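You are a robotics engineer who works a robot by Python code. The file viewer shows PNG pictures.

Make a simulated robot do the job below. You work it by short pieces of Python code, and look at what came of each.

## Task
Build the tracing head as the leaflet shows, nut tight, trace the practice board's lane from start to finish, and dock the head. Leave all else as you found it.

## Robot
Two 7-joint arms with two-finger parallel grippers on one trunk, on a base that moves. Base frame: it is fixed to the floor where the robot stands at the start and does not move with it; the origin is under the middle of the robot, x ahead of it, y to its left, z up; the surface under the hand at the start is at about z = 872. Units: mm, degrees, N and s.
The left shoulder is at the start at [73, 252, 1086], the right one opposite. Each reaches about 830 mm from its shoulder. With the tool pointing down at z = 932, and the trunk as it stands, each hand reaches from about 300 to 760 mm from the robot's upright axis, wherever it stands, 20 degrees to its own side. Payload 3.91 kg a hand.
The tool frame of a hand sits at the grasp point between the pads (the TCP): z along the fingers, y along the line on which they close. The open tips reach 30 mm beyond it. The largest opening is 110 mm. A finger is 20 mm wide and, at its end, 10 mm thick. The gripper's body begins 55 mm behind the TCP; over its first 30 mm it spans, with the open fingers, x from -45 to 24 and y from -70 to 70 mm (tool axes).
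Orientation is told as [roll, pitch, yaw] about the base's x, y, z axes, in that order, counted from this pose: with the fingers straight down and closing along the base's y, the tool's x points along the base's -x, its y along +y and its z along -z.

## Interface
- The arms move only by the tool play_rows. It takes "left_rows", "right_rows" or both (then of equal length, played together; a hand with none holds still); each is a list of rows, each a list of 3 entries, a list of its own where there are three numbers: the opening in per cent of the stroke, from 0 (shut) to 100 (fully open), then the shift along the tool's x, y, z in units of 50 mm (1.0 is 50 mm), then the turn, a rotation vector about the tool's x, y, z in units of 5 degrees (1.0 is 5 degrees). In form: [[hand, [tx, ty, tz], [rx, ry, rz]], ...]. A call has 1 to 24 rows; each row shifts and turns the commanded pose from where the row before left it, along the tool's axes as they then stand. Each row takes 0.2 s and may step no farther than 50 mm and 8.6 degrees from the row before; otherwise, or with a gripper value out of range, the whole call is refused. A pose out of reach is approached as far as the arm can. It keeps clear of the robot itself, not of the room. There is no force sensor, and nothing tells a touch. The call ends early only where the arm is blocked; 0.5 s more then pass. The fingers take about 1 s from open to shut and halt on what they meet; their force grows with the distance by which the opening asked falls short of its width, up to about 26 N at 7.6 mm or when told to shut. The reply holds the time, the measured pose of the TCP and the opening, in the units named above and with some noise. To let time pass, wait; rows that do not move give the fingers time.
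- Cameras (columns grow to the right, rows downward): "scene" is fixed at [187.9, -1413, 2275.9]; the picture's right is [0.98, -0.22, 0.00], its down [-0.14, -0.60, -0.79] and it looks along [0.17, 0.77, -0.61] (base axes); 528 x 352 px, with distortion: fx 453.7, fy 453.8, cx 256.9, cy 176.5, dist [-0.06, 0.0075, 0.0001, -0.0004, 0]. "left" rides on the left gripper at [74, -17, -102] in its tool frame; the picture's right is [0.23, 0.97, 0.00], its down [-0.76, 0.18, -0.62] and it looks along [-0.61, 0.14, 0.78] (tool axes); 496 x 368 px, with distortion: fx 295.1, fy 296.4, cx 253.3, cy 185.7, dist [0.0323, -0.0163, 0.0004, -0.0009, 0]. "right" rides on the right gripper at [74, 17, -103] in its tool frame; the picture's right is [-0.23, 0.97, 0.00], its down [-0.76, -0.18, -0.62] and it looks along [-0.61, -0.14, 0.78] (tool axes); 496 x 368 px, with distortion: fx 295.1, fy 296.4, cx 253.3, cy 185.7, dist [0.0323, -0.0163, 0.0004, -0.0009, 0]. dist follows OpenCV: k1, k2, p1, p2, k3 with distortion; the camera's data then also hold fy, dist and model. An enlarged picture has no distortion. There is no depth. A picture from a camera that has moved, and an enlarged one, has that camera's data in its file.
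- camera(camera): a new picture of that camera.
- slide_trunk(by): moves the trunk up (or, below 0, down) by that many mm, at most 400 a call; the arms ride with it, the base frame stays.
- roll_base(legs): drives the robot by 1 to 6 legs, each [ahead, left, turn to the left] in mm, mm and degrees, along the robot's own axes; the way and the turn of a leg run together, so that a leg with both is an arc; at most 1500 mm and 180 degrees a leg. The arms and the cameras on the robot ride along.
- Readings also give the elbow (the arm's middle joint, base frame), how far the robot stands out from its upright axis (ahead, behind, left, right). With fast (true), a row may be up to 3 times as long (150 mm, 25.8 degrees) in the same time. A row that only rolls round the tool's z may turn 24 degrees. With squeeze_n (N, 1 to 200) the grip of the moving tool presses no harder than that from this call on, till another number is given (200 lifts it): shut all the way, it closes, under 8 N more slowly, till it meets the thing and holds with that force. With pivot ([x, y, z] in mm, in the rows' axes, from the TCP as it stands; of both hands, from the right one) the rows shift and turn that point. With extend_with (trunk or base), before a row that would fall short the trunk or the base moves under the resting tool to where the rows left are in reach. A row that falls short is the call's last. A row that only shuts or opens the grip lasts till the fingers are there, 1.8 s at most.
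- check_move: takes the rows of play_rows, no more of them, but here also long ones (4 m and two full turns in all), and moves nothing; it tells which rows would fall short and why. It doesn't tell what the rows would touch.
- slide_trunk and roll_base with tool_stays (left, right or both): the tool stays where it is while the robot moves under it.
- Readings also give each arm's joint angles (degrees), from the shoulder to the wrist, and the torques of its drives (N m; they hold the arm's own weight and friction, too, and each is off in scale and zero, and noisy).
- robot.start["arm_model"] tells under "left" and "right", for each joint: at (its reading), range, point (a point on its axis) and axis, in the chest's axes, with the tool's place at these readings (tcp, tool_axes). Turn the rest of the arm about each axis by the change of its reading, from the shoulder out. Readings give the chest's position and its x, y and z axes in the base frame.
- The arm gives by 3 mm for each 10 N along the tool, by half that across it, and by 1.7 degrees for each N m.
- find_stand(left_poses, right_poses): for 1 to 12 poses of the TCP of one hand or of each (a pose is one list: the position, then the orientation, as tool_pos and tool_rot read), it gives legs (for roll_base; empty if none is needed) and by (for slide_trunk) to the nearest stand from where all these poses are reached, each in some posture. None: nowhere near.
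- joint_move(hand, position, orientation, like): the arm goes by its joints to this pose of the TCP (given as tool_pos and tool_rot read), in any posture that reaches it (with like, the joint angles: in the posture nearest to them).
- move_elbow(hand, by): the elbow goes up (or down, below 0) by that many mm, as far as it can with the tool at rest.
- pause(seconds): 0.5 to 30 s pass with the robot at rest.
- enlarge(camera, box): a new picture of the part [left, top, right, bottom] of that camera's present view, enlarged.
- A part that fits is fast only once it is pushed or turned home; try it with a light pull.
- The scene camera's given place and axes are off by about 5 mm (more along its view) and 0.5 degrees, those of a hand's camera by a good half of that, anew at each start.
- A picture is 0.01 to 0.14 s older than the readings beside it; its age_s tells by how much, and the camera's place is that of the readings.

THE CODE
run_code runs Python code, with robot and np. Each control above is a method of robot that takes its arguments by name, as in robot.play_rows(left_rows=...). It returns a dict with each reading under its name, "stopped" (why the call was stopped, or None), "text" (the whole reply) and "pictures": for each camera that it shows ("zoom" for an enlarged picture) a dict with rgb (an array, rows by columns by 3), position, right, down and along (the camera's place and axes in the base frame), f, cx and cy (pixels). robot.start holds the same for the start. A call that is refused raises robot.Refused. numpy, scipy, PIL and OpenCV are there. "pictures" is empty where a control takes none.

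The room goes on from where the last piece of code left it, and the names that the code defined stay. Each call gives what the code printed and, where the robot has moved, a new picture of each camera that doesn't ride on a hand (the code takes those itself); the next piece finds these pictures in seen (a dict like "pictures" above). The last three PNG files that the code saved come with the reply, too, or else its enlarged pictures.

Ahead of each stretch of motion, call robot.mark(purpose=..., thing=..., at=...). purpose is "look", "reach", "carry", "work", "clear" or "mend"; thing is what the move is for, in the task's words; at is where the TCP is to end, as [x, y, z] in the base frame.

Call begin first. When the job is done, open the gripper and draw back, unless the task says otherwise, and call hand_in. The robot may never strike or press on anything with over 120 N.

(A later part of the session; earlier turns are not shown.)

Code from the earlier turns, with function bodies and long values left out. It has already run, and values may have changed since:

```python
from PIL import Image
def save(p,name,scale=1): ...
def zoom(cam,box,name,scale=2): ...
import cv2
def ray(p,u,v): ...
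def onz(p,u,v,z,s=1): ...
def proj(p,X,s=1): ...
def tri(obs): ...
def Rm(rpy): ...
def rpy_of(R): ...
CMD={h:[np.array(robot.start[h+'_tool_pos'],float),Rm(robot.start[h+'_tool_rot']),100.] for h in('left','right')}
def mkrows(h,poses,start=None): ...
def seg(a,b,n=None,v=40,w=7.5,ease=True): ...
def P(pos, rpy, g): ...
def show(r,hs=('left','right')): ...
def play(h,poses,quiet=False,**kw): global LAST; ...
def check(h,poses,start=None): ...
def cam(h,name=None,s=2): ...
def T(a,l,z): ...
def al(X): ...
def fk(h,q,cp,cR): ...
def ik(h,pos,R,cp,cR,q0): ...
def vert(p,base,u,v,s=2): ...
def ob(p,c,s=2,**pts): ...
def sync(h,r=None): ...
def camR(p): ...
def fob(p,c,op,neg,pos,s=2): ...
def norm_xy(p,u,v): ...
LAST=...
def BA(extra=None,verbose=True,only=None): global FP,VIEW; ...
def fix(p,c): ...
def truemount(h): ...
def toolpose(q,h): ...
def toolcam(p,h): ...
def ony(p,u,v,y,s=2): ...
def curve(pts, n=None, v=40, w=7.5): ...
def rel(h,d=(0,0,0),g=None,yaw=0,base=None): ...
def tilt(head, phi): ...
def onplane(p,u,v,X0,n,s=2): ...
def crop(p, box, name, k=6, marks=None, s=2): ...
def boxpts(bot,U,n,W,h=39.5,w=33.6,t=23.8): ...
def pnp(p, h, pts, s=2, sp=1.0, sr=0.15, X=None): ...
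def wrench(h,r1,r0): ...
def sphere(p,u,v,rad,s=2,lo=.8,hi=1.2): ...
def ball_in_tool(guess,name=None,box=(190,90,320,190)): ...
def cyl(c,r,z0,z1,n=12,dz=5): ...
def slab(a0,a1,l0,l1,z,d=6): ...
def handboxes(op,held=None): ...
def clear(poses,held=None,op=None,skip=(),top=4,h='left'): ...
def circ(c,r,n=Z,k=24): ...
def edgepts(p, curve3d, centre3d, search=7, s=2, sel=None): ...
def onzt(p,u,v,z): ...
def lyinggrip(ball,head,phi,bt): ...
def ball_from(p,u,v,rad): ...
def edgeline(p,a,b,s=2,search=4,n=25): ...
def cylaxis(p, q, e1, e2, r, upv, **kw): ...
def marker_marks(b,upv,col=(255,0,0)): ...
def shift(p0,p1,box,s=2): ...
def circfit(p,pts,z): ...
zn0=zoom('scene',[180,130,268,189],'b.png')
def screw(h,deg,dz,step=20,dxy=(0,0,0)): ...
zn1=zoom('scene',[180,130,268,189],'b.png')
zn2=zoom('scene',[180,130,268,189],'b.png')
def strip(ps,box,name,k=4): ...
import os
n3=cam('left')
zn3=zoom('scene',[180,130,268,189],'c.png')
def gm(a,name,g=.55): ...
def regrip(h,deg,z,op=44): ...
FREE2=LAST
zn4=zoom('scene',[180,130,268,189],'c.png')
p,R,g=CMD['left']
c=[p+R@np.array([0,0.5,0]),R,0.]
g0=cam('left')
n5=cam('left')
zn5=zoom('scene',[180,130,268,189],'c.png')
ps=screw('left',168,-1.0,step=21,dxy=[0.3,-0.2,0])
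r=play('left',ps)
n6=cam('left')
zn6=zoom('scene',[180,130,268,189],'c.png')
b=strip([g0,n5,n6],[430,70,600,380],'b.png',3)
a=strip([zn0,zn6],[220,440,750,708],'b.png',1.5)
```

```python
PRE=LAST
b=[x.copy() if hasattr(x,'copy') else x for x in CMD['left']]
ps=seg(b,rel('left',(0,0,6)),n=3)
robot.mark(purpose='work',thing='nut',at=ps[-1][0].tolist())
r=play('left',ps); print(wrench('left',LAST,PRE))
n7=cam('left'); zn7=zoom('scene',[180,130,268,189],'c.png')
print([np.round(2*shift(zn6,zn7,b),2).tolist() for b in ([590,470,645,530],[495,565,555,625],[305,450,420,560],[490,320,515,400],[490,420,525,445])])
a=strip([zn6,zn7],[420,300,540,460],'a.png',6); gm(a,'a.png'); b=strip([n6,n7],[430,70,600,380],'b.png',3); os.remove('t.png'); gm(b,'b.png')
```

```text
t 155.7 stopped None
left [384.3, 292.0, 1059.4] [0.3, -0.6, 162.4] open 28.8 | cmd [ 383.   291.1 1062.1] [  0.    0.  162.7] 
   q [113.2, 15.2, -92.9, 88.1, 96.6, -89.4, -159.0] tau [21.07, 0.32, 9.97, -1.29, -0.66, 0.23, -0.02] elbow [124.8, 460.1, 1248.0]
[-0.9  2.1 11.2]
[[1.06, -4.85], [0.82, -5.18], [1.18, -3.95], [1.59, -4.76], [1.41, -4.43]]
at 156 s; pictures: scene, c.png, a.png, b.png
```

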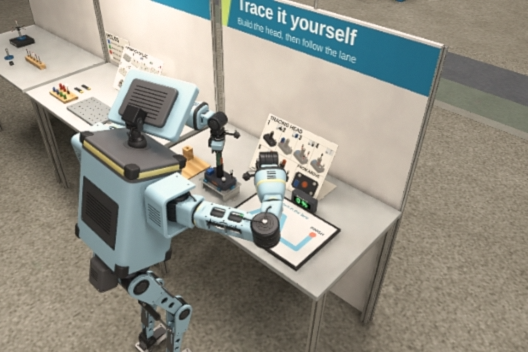

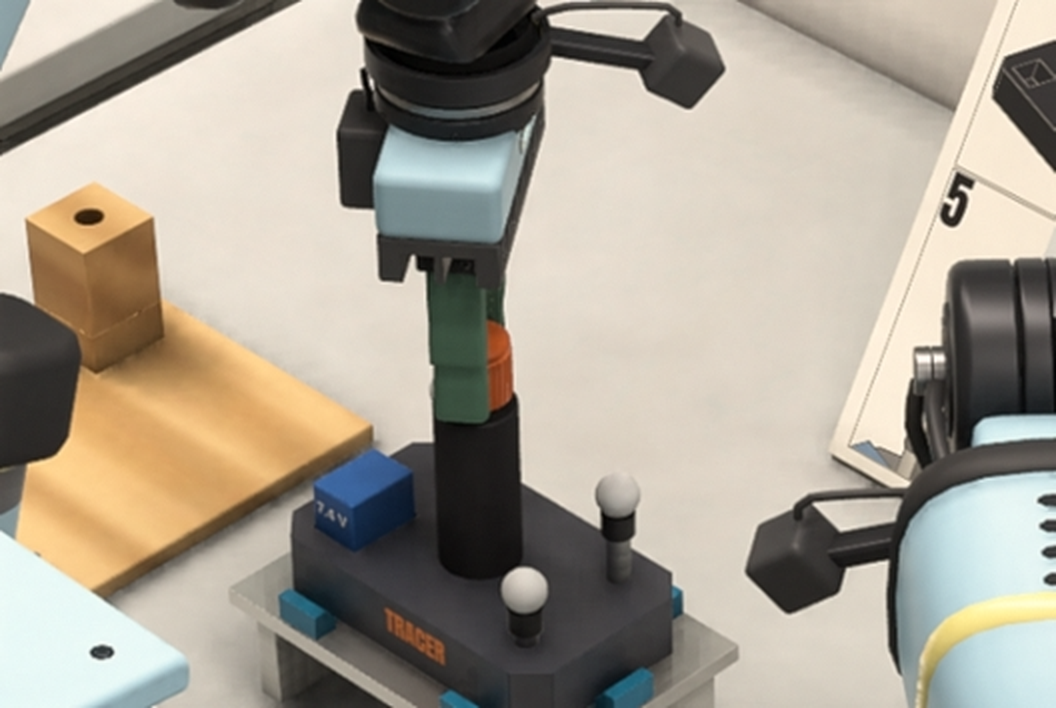

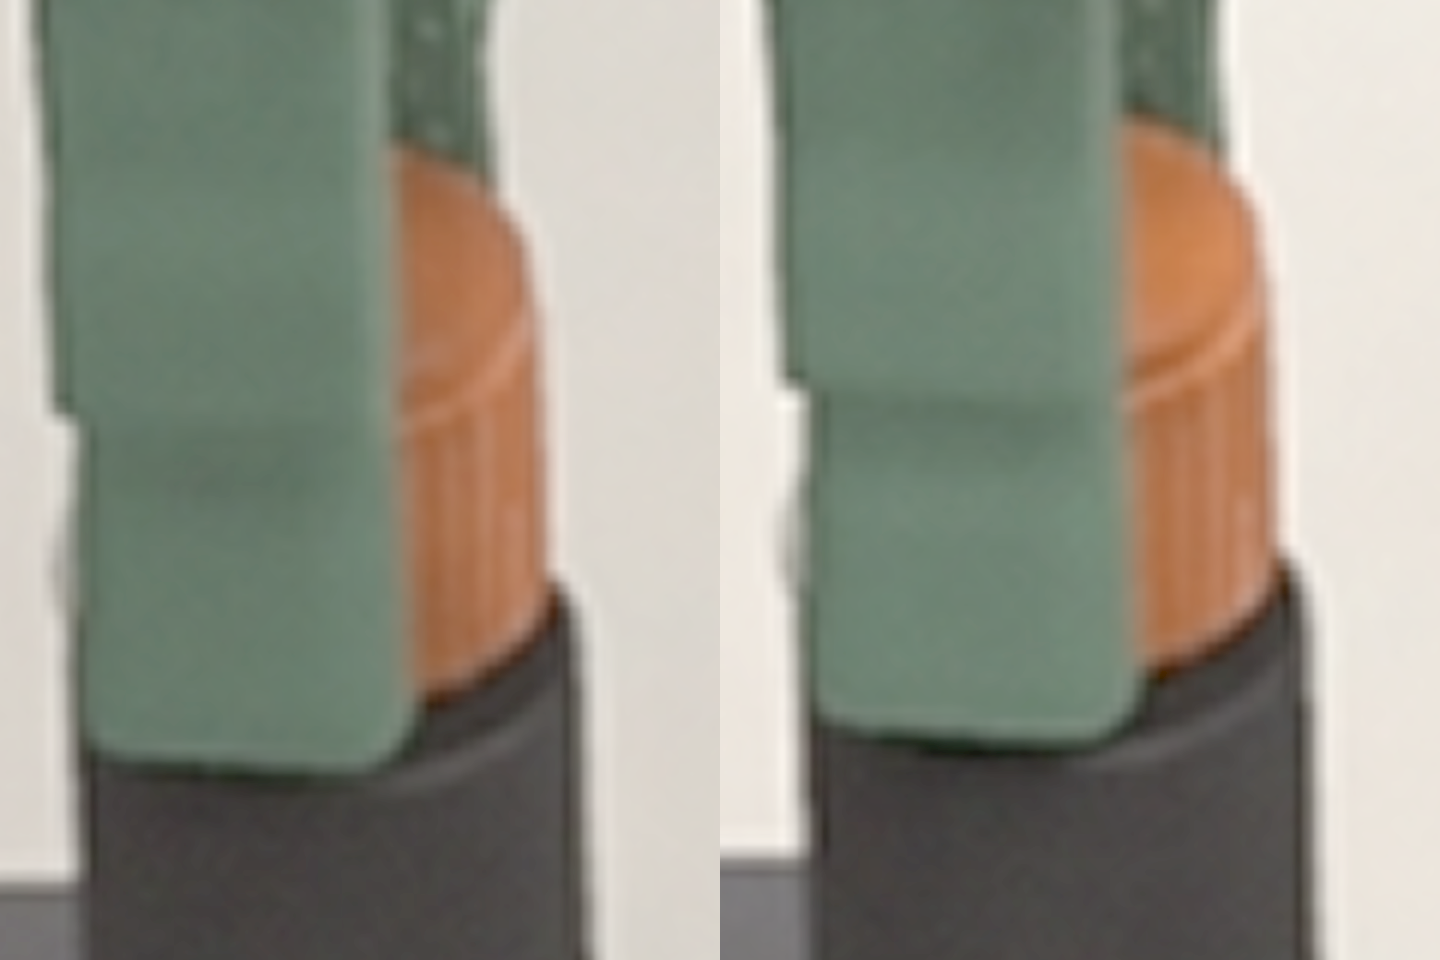

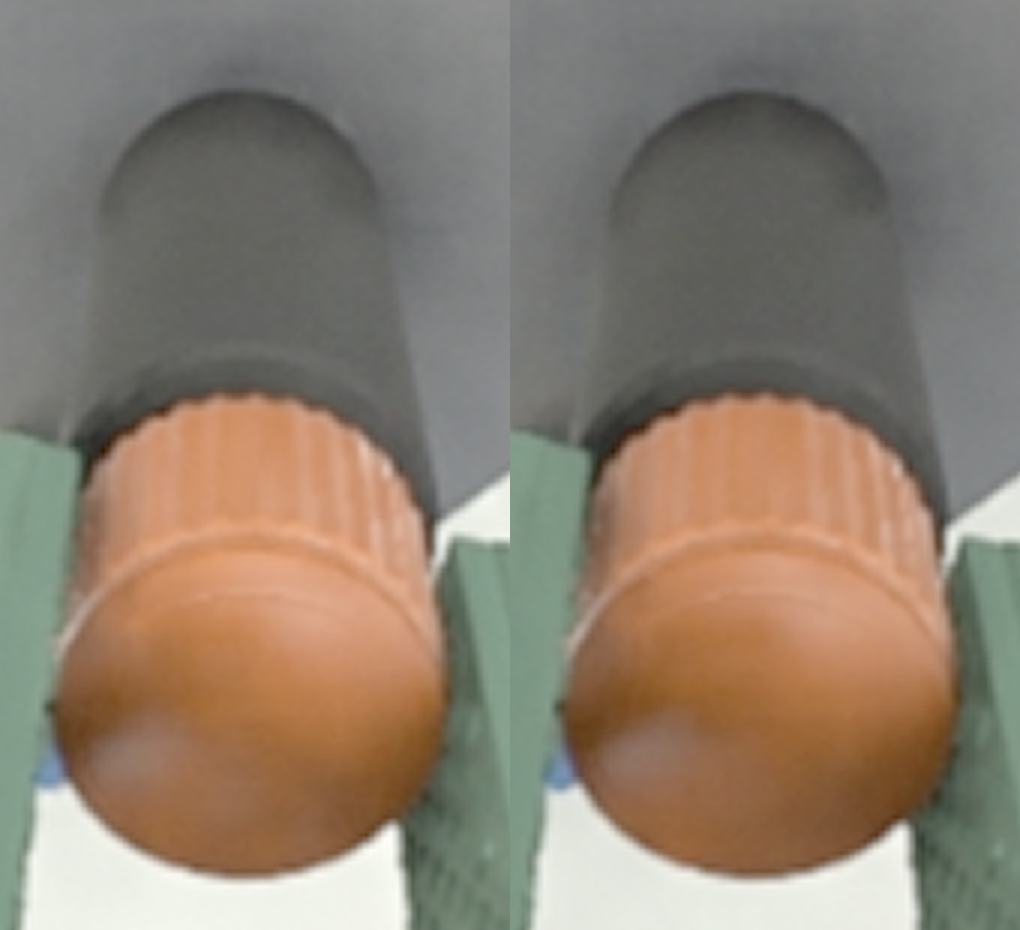

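```python
b=CMD['left']
ps=seg(b,rel('left',(0,0,-5.8)),n=2)
CMD_save=[x.copy() if hasattr(x,'copy') else x for x in CMD['left']]
CMD['left']=ps[-1]; rg=regrip('left',335,1056.3)[1:]; CMD['left']=CMD_save
ps=ps+[ps[-1]]+rg
robot.mark(purpose='work',thing='nut',at=ps[-1][0].tolist())
r=play('left',ps); FREE3=LAST; print(r["left joints allow a turn about the tool's z of"])
n8=cam('left','b.png'); zn8=zoom('scene',[180,130,268,189],'c.png')
print([np.round(2*shift(zn4,zn8,b),2).tolist() for b in ([590,470,645,530],[495,565,555,625],[305,450,420,560],[465,320,515,405],[470,425,525,445])])
a=strip([zn0,zn4,zn8],[420,300,540,460],'a.png',4); os.remove('t.png'); gm(a,'a.png')
```

```text
t 160.2 stopped None
left [384.1, 292.3, 1056.2] [0.0, -0.1, 137.8] open 43.8 | cmd [ 383.   291.1 1056.3] [  0.    0.  137.7] 
   q [130.2, 11.4, -115.0, 88.8, 114.1, -71.8, 172.3] tau [17.28, 0.58, 7.21, -2.74, 0.03, -0.05, -0.05] elbow [125.3, 436.7, 1330.4]
[340.0, 0.0]
[[-0.23, -0.48], [-0.46, -0.37], [0.08, 0.04], [0.19, 2.39], [-0.34, 0.5]]
at 160 s; pictures: scene, b.png, c.png, a.png
```

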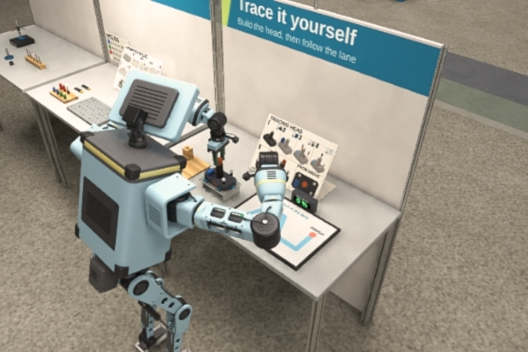

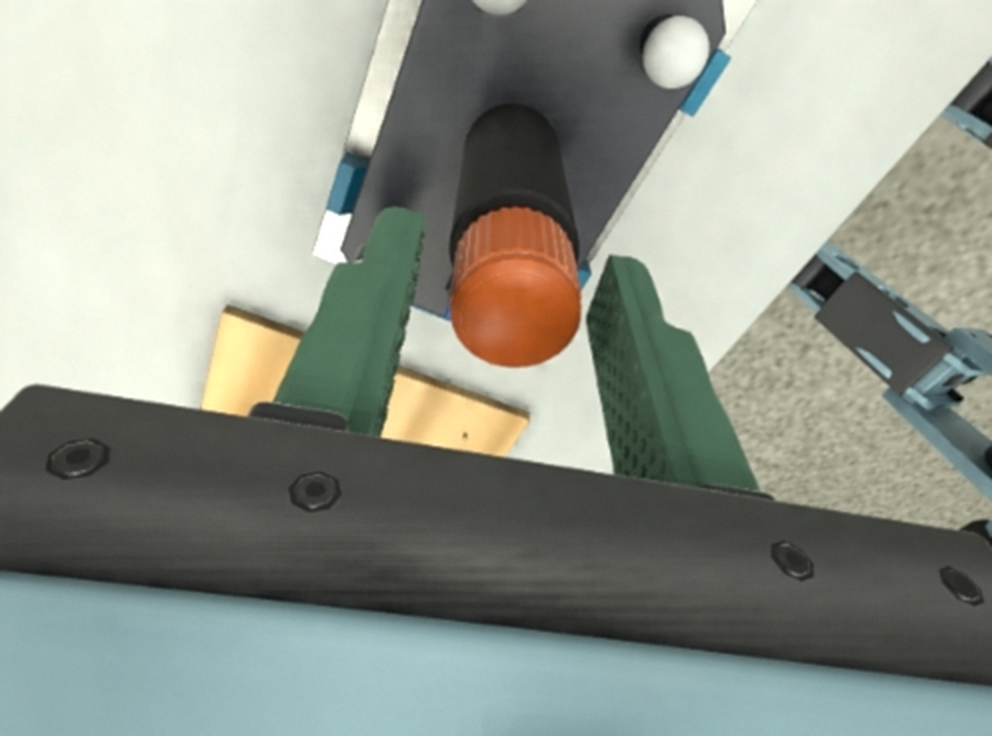

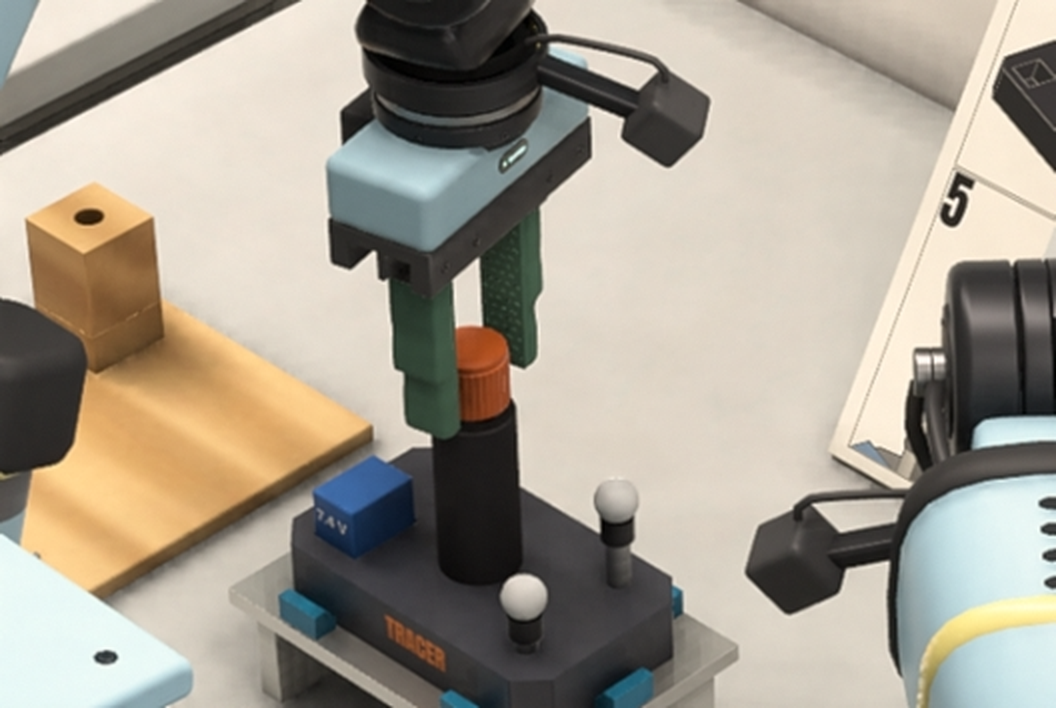

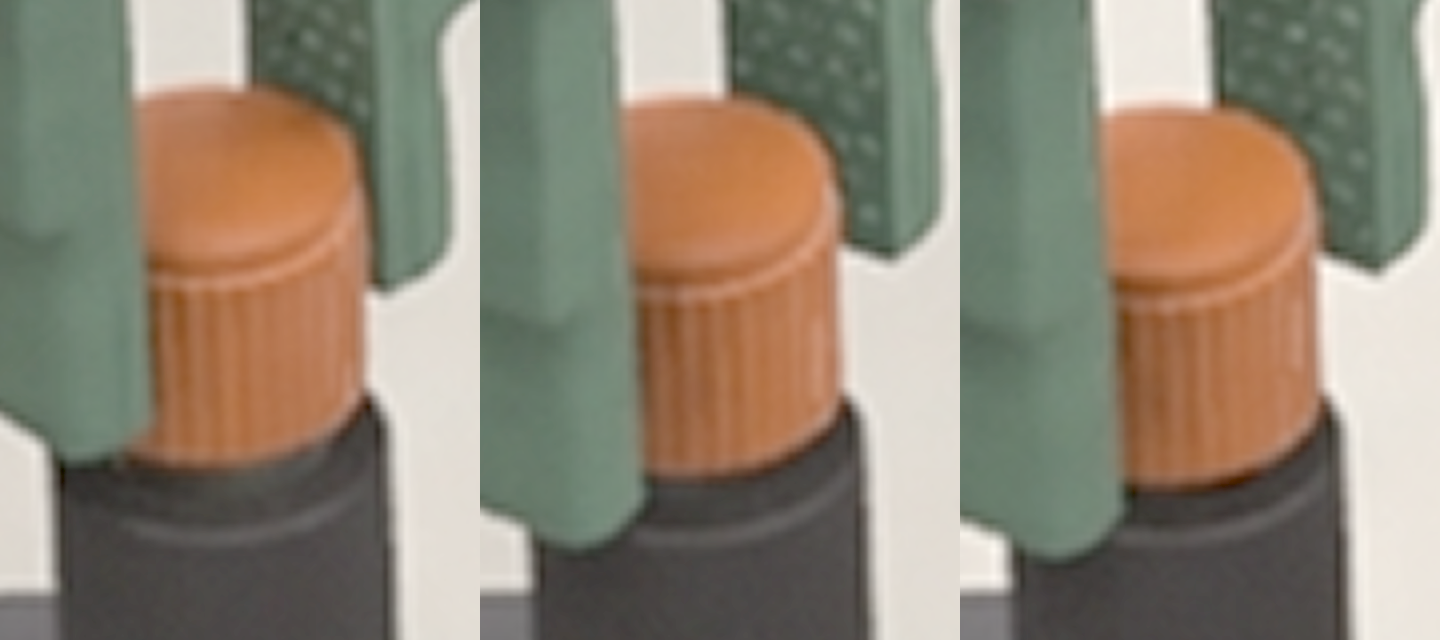

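```python
def stroke(total=336,chunk=112,pitch=1.5,pre=-1.5):
    p,R,g=CMD['left']
    robot.mark(purpose='work',thing='nut',at=(p+[0,0,-3]).tolist())
    r=play('left',[[p,R,0.]],quiet=True); print('open',r['left_opening'],r['left_joint torques'][6])
    done=0
    while done<total:
        ps=screw('left',chunk,-pitch*chunk/360+(pre if done==0 else 0),step=23)
        r=play('left',ps,quiet=True); done+=chunk
        print(done,r['left_tool_pos'],r['left_tool_rot'],rpy_of(CMD['left'][1]),'tau7',r['left_joint torques'][6],'open',r['left_opening'],wrench('left',LAST,FREE3))
        if r['stopped'] or abs(r['left_joint torques'][6])>0.19: break
    return done
d=stroke()
n9=cam('left','b.png'); zn9=zoom('scene',[180,130,268,189],'c.png')
print([np.round(2*shift(zn8,zn9,b),2).tolist() for b in ([590,470,645,530],[495,565,555,625],[305,450,420,560])])
```

```text
open 28.9 -0.04
112 [384.8, 290.1, 1056.0] [-0.2, 0.1, 25.2] [ 0.   0.  25.7] tau7 -0.1 open 28.9 [ 2.6  1.5 -5.2]
224 [384.8, 290.8, 1054.7] [-0.4, -0.2, -86.5] [  0.    0.  -86.3] tau7 -0.08 open 28.9 [ 3.3 -0.9 -3.6]
336 [383.5, 289.5, 1055.1] [0.0, -0.1, 161.5] [  0.    0.  161.7] tau7 -0.07 open 28.9 [ 2.8 -1.5 -4.3]
[[0.08, -0.34], [0.3, -0.31], [-0.2, -0.23]]
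at 165 s; pictures: scene, b.png, c.png
```

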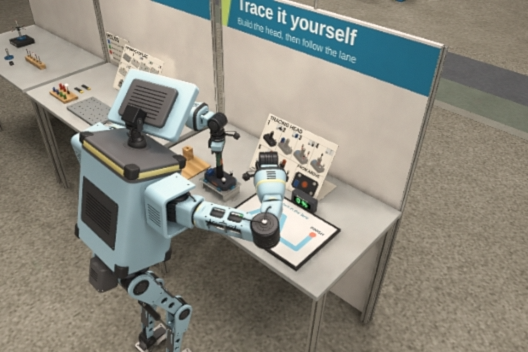

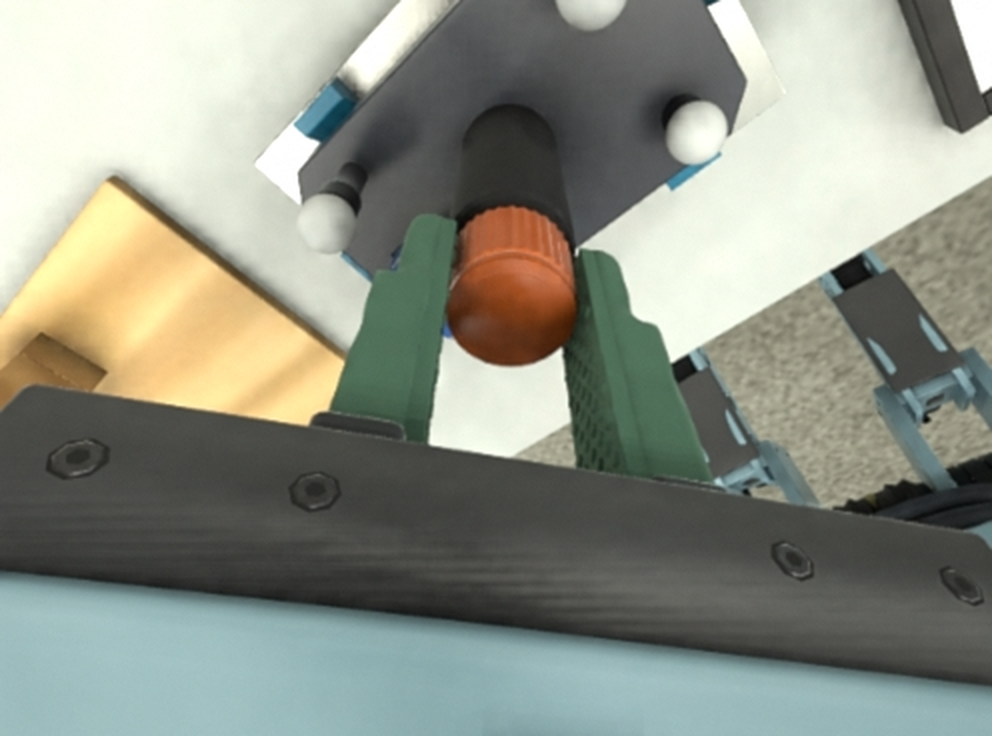

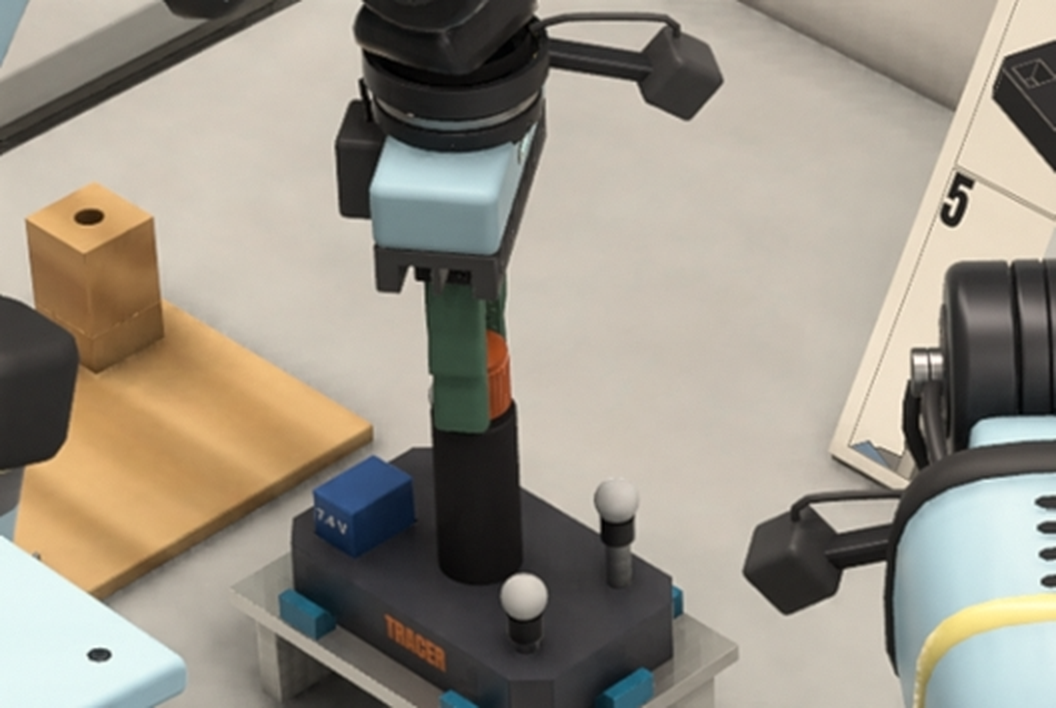

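```python
ps=regrip('left',335,1055.2)
for x in ps[2:]: x[0][:2]+=T(-0.4,0,0)[:2]
robot.mark(purpose='work',thing='nut',at=ps[-1][0].tolist())
r=play('left',ps); FREE3=LAST
zn10=zoom('scene',[180,130,268,189],'c.png')
print([np.round(2*shift(zn8,zn10,b),2).tolist() for b in ([590,470,645,530],[495,565,555,625],[305,450,420,560],[465,320,515,405],[470,425,525,445])])
a=strip([zn4,zn8,zn10],[420,300,540,460],'a.png',4); os.remove('t.png'); gm(a,'a.png')
```

```text
t 169.4 stopped None
left [384.3, 292.3, 1054.6] [0.0, -0.2, 136.7] open 44.0 | cmd [ 382.5  290.7 1055.2] [  0.    0.  136.7] 
   q [129.4, 11.2, -114.8, 88.5, 113.6, -72.1, 171.3] tau [16.57, 0.61, 6.79, -2.81, 0.08, -0.07, -0.04] elbow [129.7, 436.0, 1329.1]
[[-0.08, 0.03], [0.21, 0.02], [-0.09, -0.14], [0.59, 2.68], [-0.02, 0.38]]
at 169 s; pictures: scene, c.png, a.png
```

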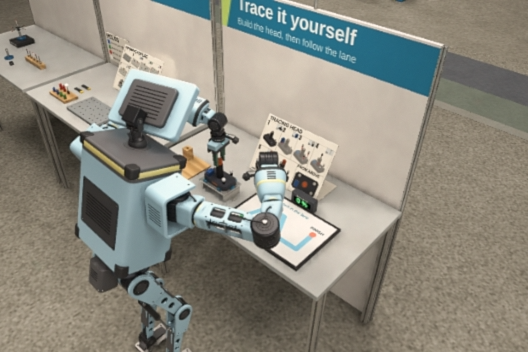

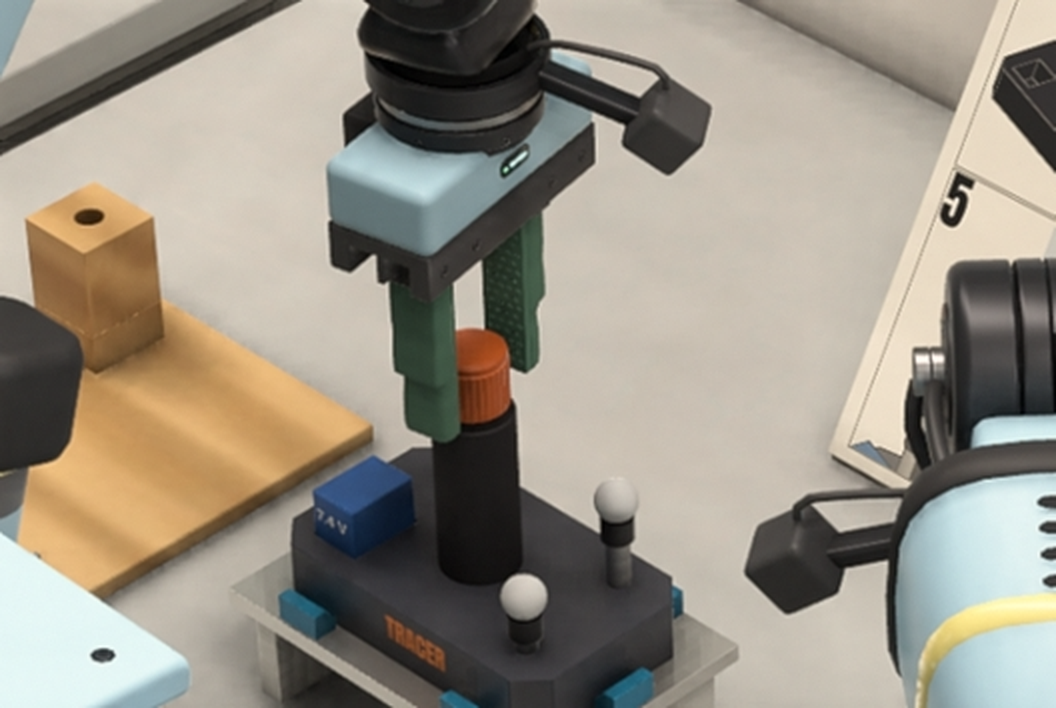

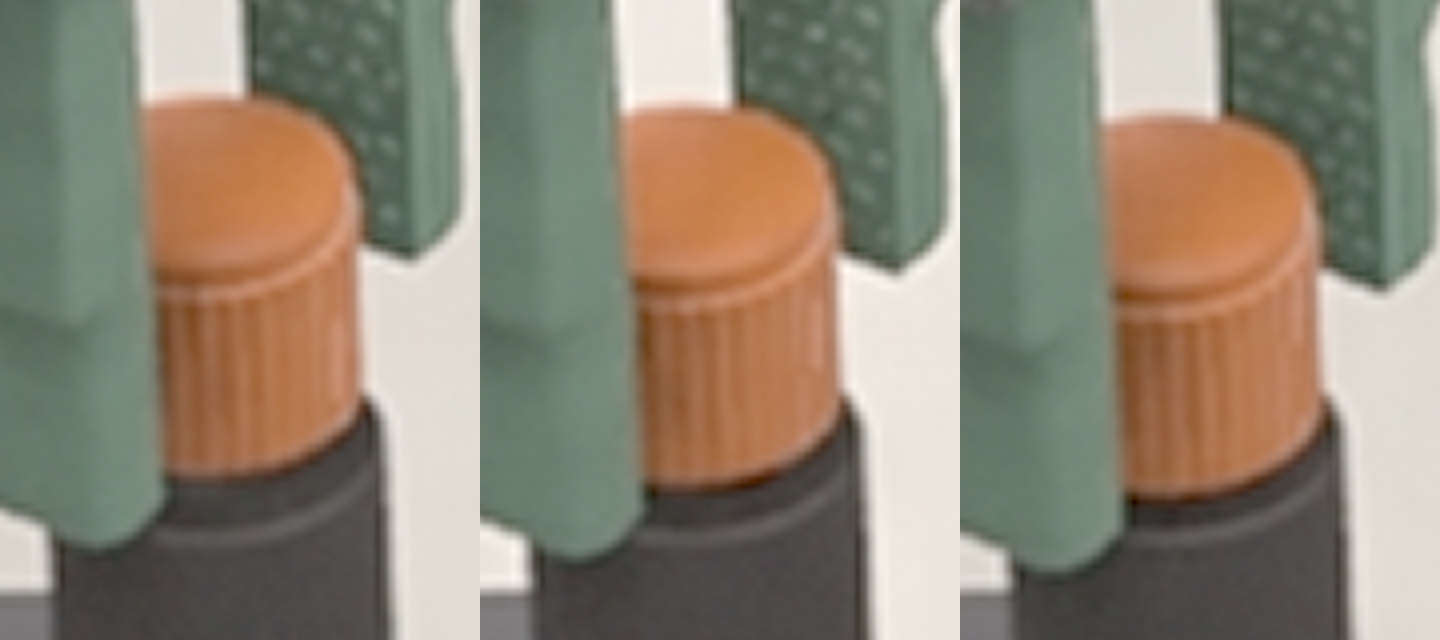

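```python
d=stroke()
n11=cam('left','b.png'); zn11=zoom('scene',[180,130,268,189],'c.png')
print([np.round(2*shift(zn8,zn11,b),2).tolist() for b in ([590,470,645,530],[495,565,555,625],[305,450,420,560])])
```

```text
open 28.4 -0.03
112 [385.1, 290.4, 1053.6] [-0.1, 0.2, 24.6] [ 0.   0.  24.7] tau7 -0.08 open 28.4 [ 3.1 -1.5 -2.3]
224 [384.7, 290.1, 1053.4] [-0.2, 0.1, -87.8] [  0.    0.  -87.3] tau7 -0.06 open 28.4 [ 2.2  0.9 -1.5]
336 [383.6, 290.7, 1053.2] [0.0, 0.0, 160.4] [  0.    0.  160.7] tau7 -0.06 open 28.4 [-0.2  1.9  0.8]
[[-1.95, -0.1], [-2.45, -0.55], [-1.17, -0.73]]
at 175 s; pictures: scene, b.png, c.png
```

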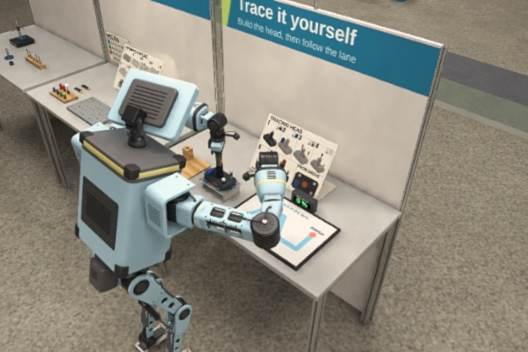

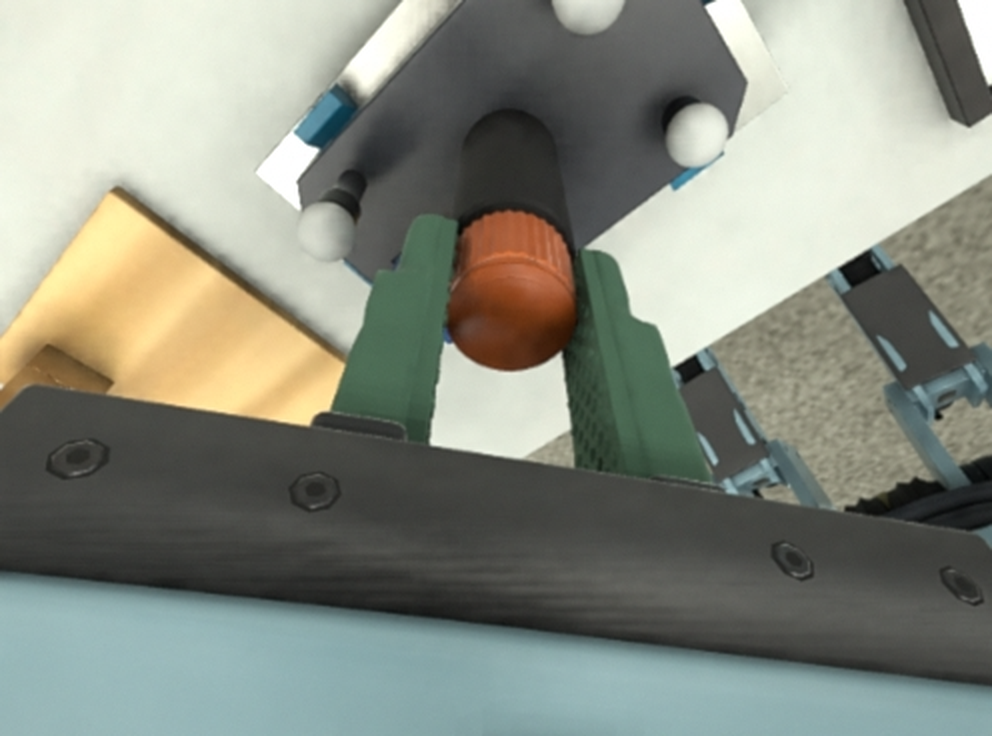

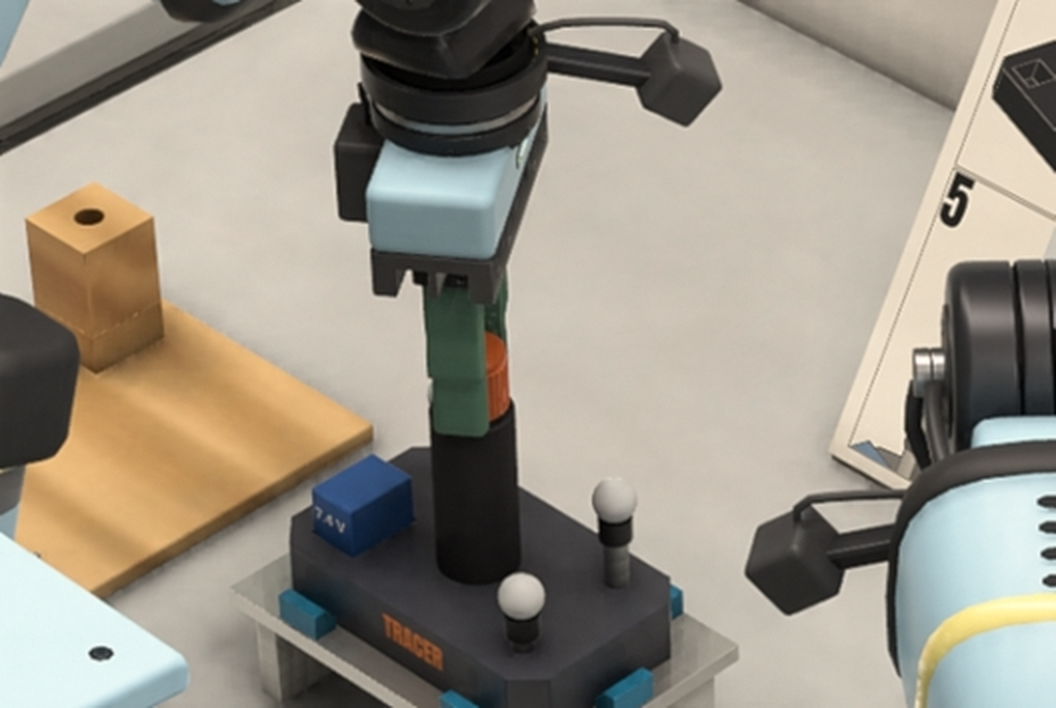

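```python
ps=regrip('left',335,1054.3)
robot.mark(purpose='work',thing='nut',at=ps[-1][0].tolist())
r=play('left',ps); FREE3=LAST
zn12=zoom('scene',[180,130,268,189],'c.png')
print([np.round(2*shift(zn10,zn12,b),2).tolist() for b in ([590,470,645,530],[495,565,555,625],[305,450,420,560],[465,325,515,410],[470,428,525,445])])
a=strip([zn8,zn10,zn12],[420,300,540,460],'a.png',4); os.remove('t.png'); gm(a,'a.png')
```

```text
t 178.9 stopped None
left [385.0, 291.9, 1054.2] [0.2, 0.0, 135.7] open 44.2 | cmd [ 382.4  290.5 1054.3] [  0.    0.  135.7] 
   q [129.8, 11.4, -114.9, 88.8, 113.7, -71.9, 170.3] tau [16.69, 0.63, 6.9, -2.57, -0.02, -0.07, -0.05] elbow [125.6, 438.0, 1331.7]
[[-2.12, -0.1], [-2.78, -0.11], [-1.27, -0.21], [-1.11, 1.56], [-1.93, 0.02]]
at 179 s; pictures: scene, c.png, a.png
```

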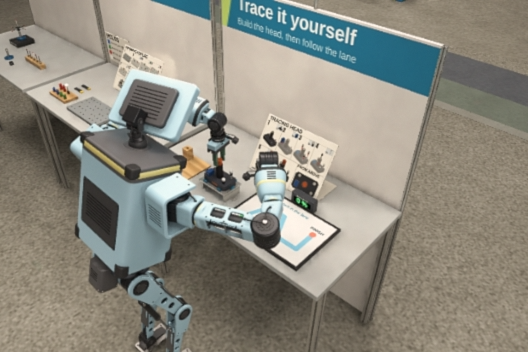

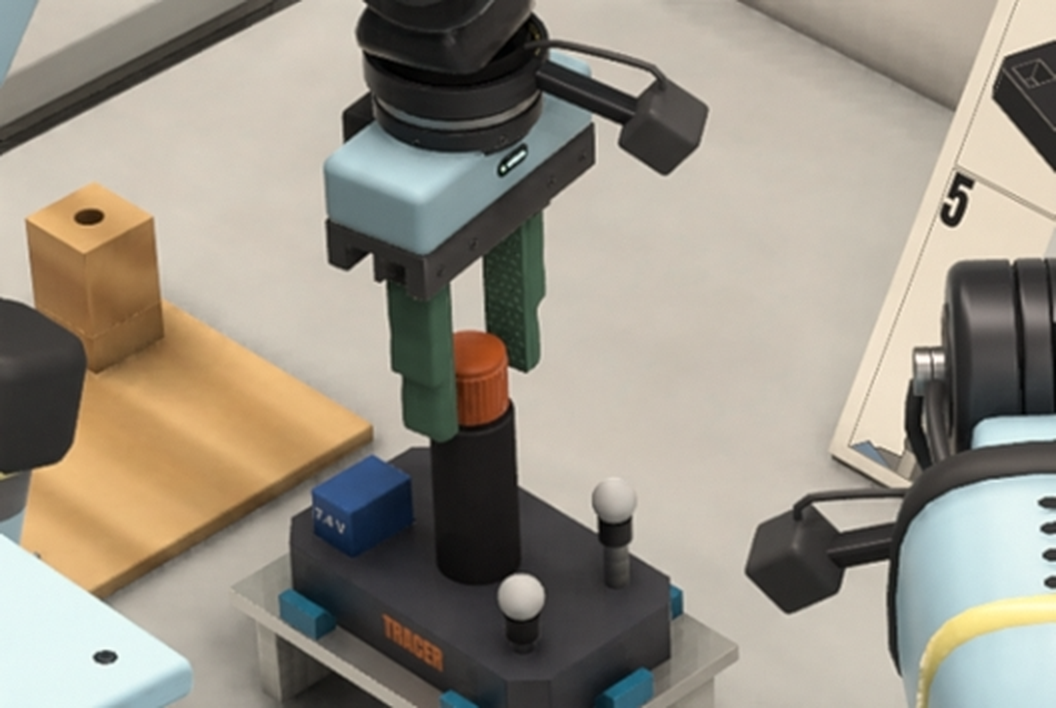

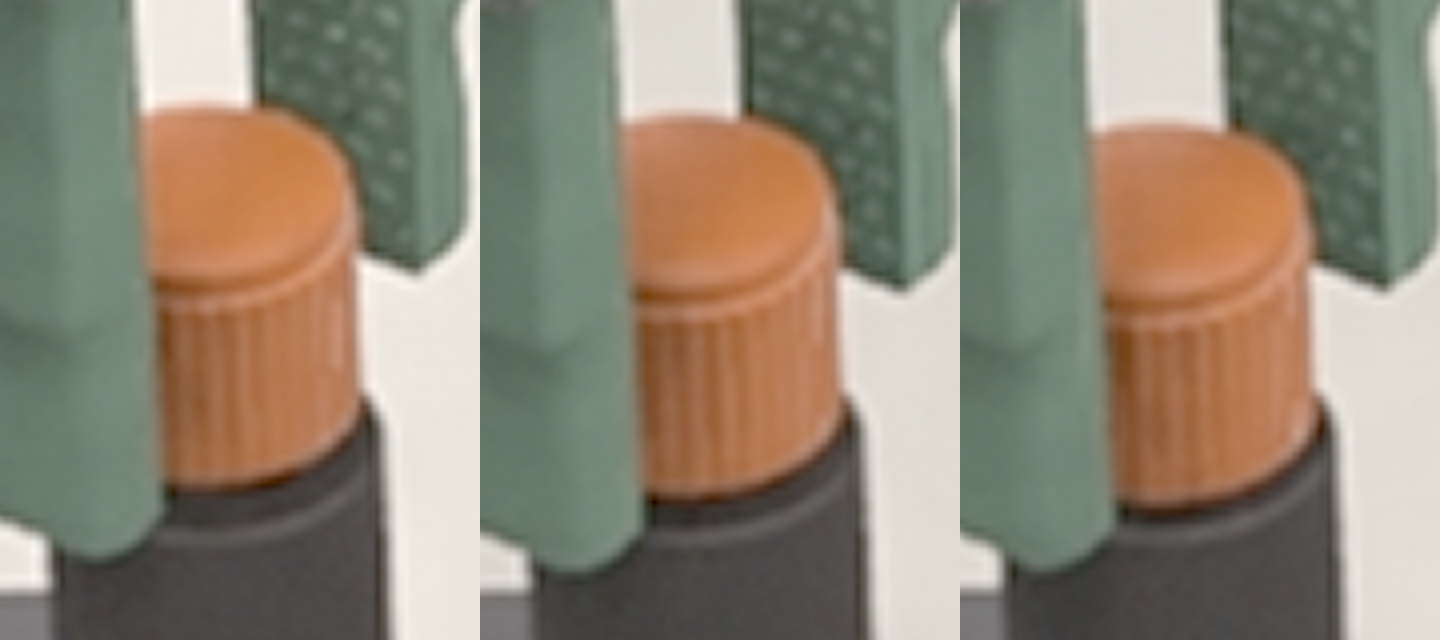

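```python
d=stroke(chunk=84)
n13=cam('left','b.png'); zn13=zoom('scene',[180,130,268,189],'c.png')
print([np.round(2*shift(zn8,zn13,b),2).tolist() for b in ([590,470,645,530],[495,565,555,625],[305,450,420,560])])
```

```text
open 28.0 -0.02
84 [384.3, 290.1, 1052.2] [-0.1, 0.1, 51.2] [ 0.   0.  51.7] tau7 -0.07 open 28.0 [ 2.1 -0.6 -2.6]
168 [383.7, 289.5, 1053.1] [-0.3, 0.0, -32.2] [  0.    0.  -32.3] tau7 -0.37 open 29.0 [0.2 2.4 0.1]
[[-3.04, 0.41], [-4.96, -0.02], [-1.33, -0.1]]
at 182 s; pictures: scene, b.png, c.png
```

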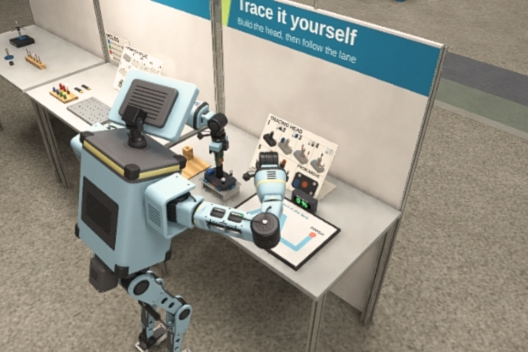

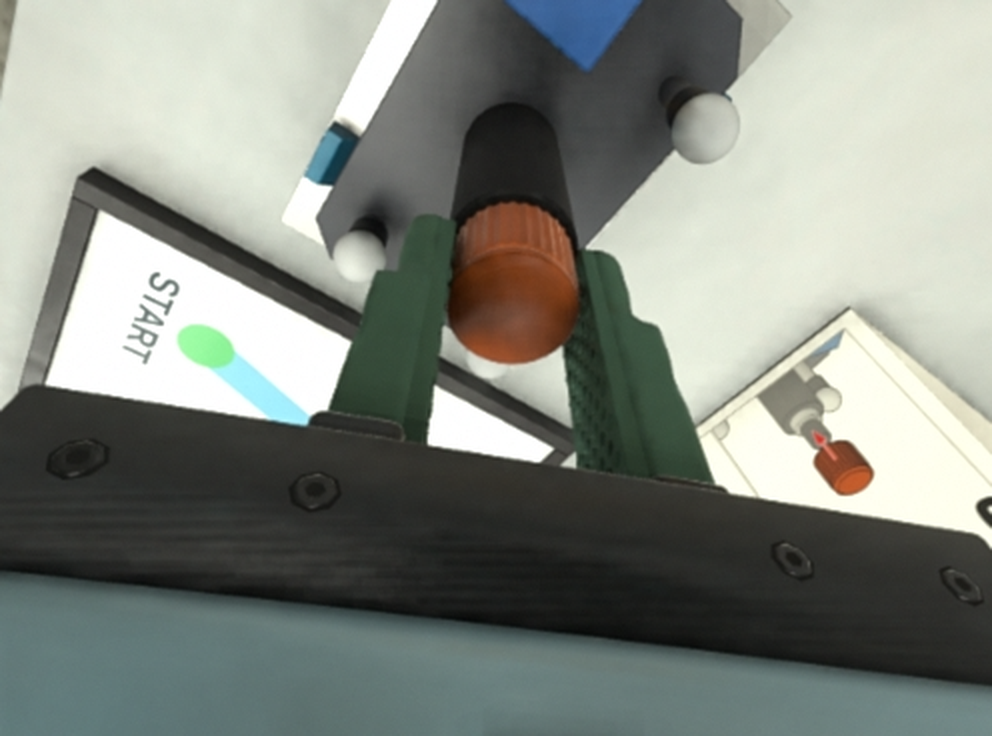

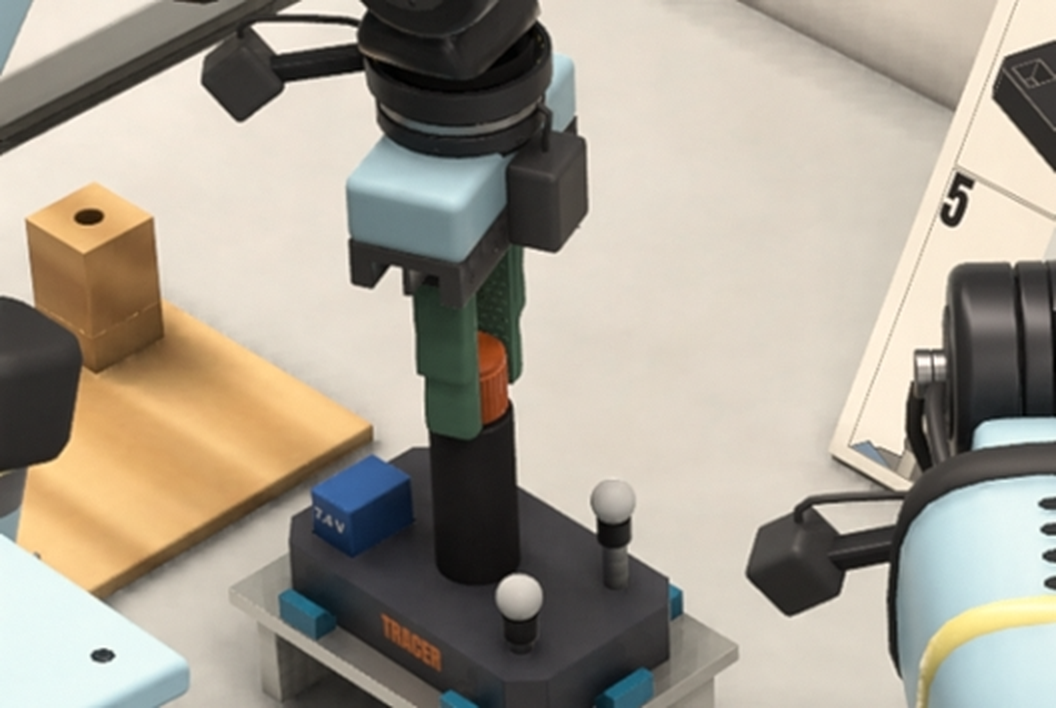

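```python
box=[208,80,308,190]
Zs=[zoom('left',box,'t.png')]
robot.mark(purpose='work',thing='nut',at=CMD['left'][0].tolist())
for d in (5,5,20):
    r=play('left',screw('left',d,0,step=10),quiet=True)
    print(d,r['left_tool_rot'],'tau7',r['left_joint torques'][6],'open',r['left_opening'],wrench('left',LAST,FREE3))
    Zs.append(zoom('left',box,'t.png'))
os.remove('t.png')
print(Zs[0]['rgb'].shape)
gm(np.hstack([z['rgb'] for z in Zs]),'a.png',.7)
zn14=zoom('scene',[180,130,268,189],'c.png')
print([np.round(2*shift(zn8,zn14,b),2).tolist() for b in ([590,470,645,530],[495,565,555,625],[305,450,420,560],[225,570,275,640])])
```

```text
5 [-0.4, -0.1, -37.1] tau7 -0.3 open 28.9 [1.4 2.1 0.6]
5 [-0.2, -0.1, -42.8] tau7 -0.25 open 28.2 [1.  1.9 0.9]
20 [-0.4, -0.3, -62.2] tau7 -0.33 open 29.1 [2.  1.1 0.2]
(369, 496, 3)
[[-2.69, 0.71], [-4.14, -0.35], [-0.94, -0.78], [-1.04, -2.11]]
at 184 s; pictures: scene, a.png, c.png
```

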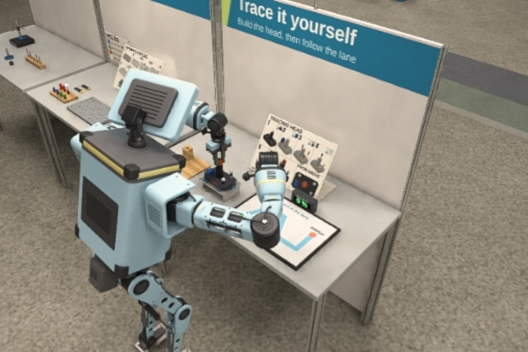

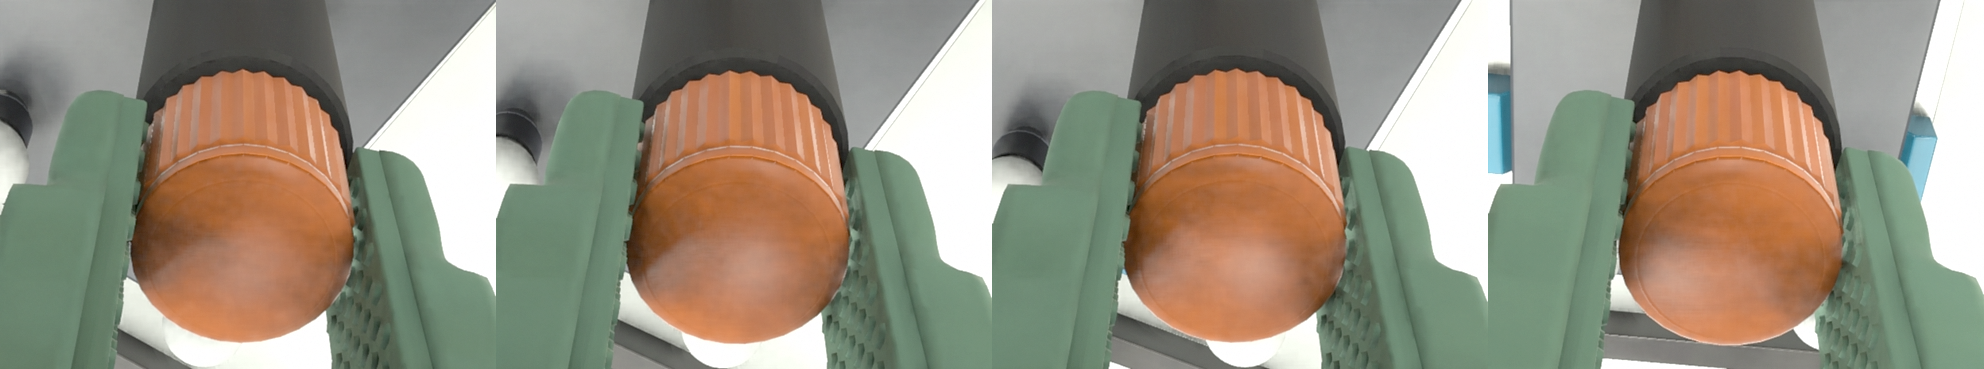

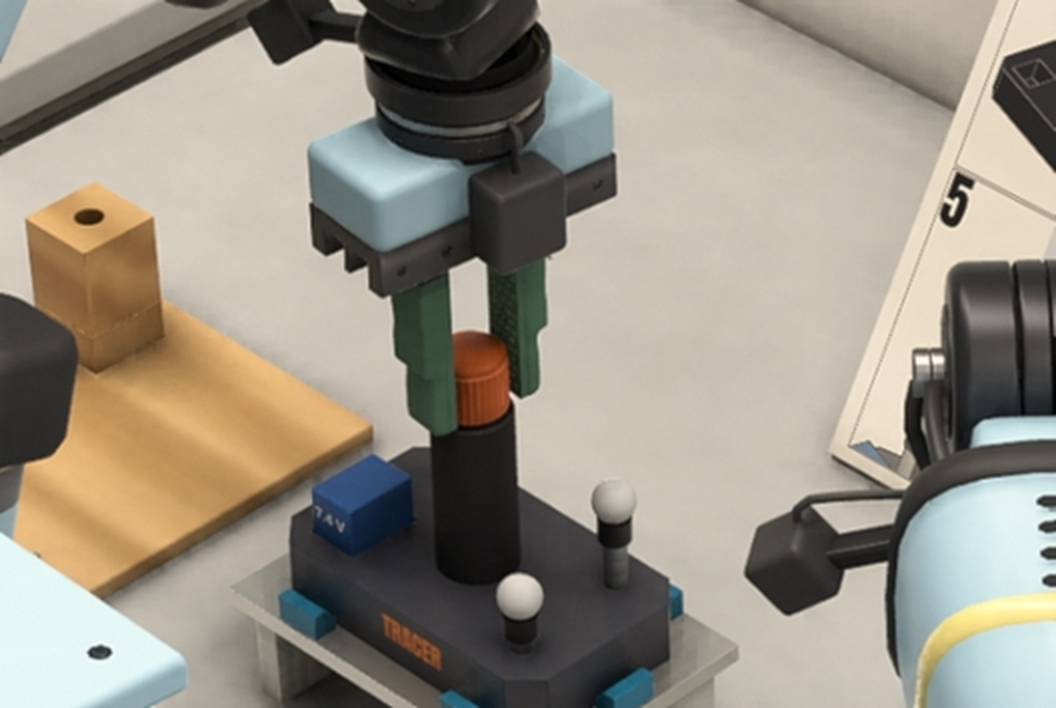

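```python
def ribs(z):
    g=z['rgb'].astype(float); red=g[...,0]-g[...,2]
    xs=np.arange(180,305); ys=[]
    for x in xs:
        col=red[55:125,x]; th=(col[:5].mean()+col[-12:].mean())/2; i=np.argmax(col>th); ys.append(55+i-1+(th-col[i-1])/(col[i]-col[i-1]))
    ys=np.array(ys); res=ys-np.polyval(np.polyfit(xs,ys,4),xs)
    from scipy.signal import find_peaks
    pk=find_peaks(-res,distance=12,prominence=.8)[0]; return xs[pk]
for z in Zs: print(ribs(z))
ims=[]
for z in Zs:
    g=cv2.cvtColor(z['rgb'],cv2.COLOR_RGB2GRAY).astype(np.float32)
    hp=cv2.GaussianBlur(g,(0,0),1.5)-cv2.GaussianBlur(g,(0,0),9)
    ims.append(np.clip(128+hp[50:360,120:370]*16,0,255).astype(np.uint8))
Image.fromarray(np.hstack(ims)).resize((1800,558),Image.BICUBIC).save('a.png')
```

```text
[183 202 221 242 264 283 301]
[193 212 233 254 275 294]
[184 203 222 244 265 284 302]
[190 210 230 251 272 291]
at 184 s; pictures: a.png
```

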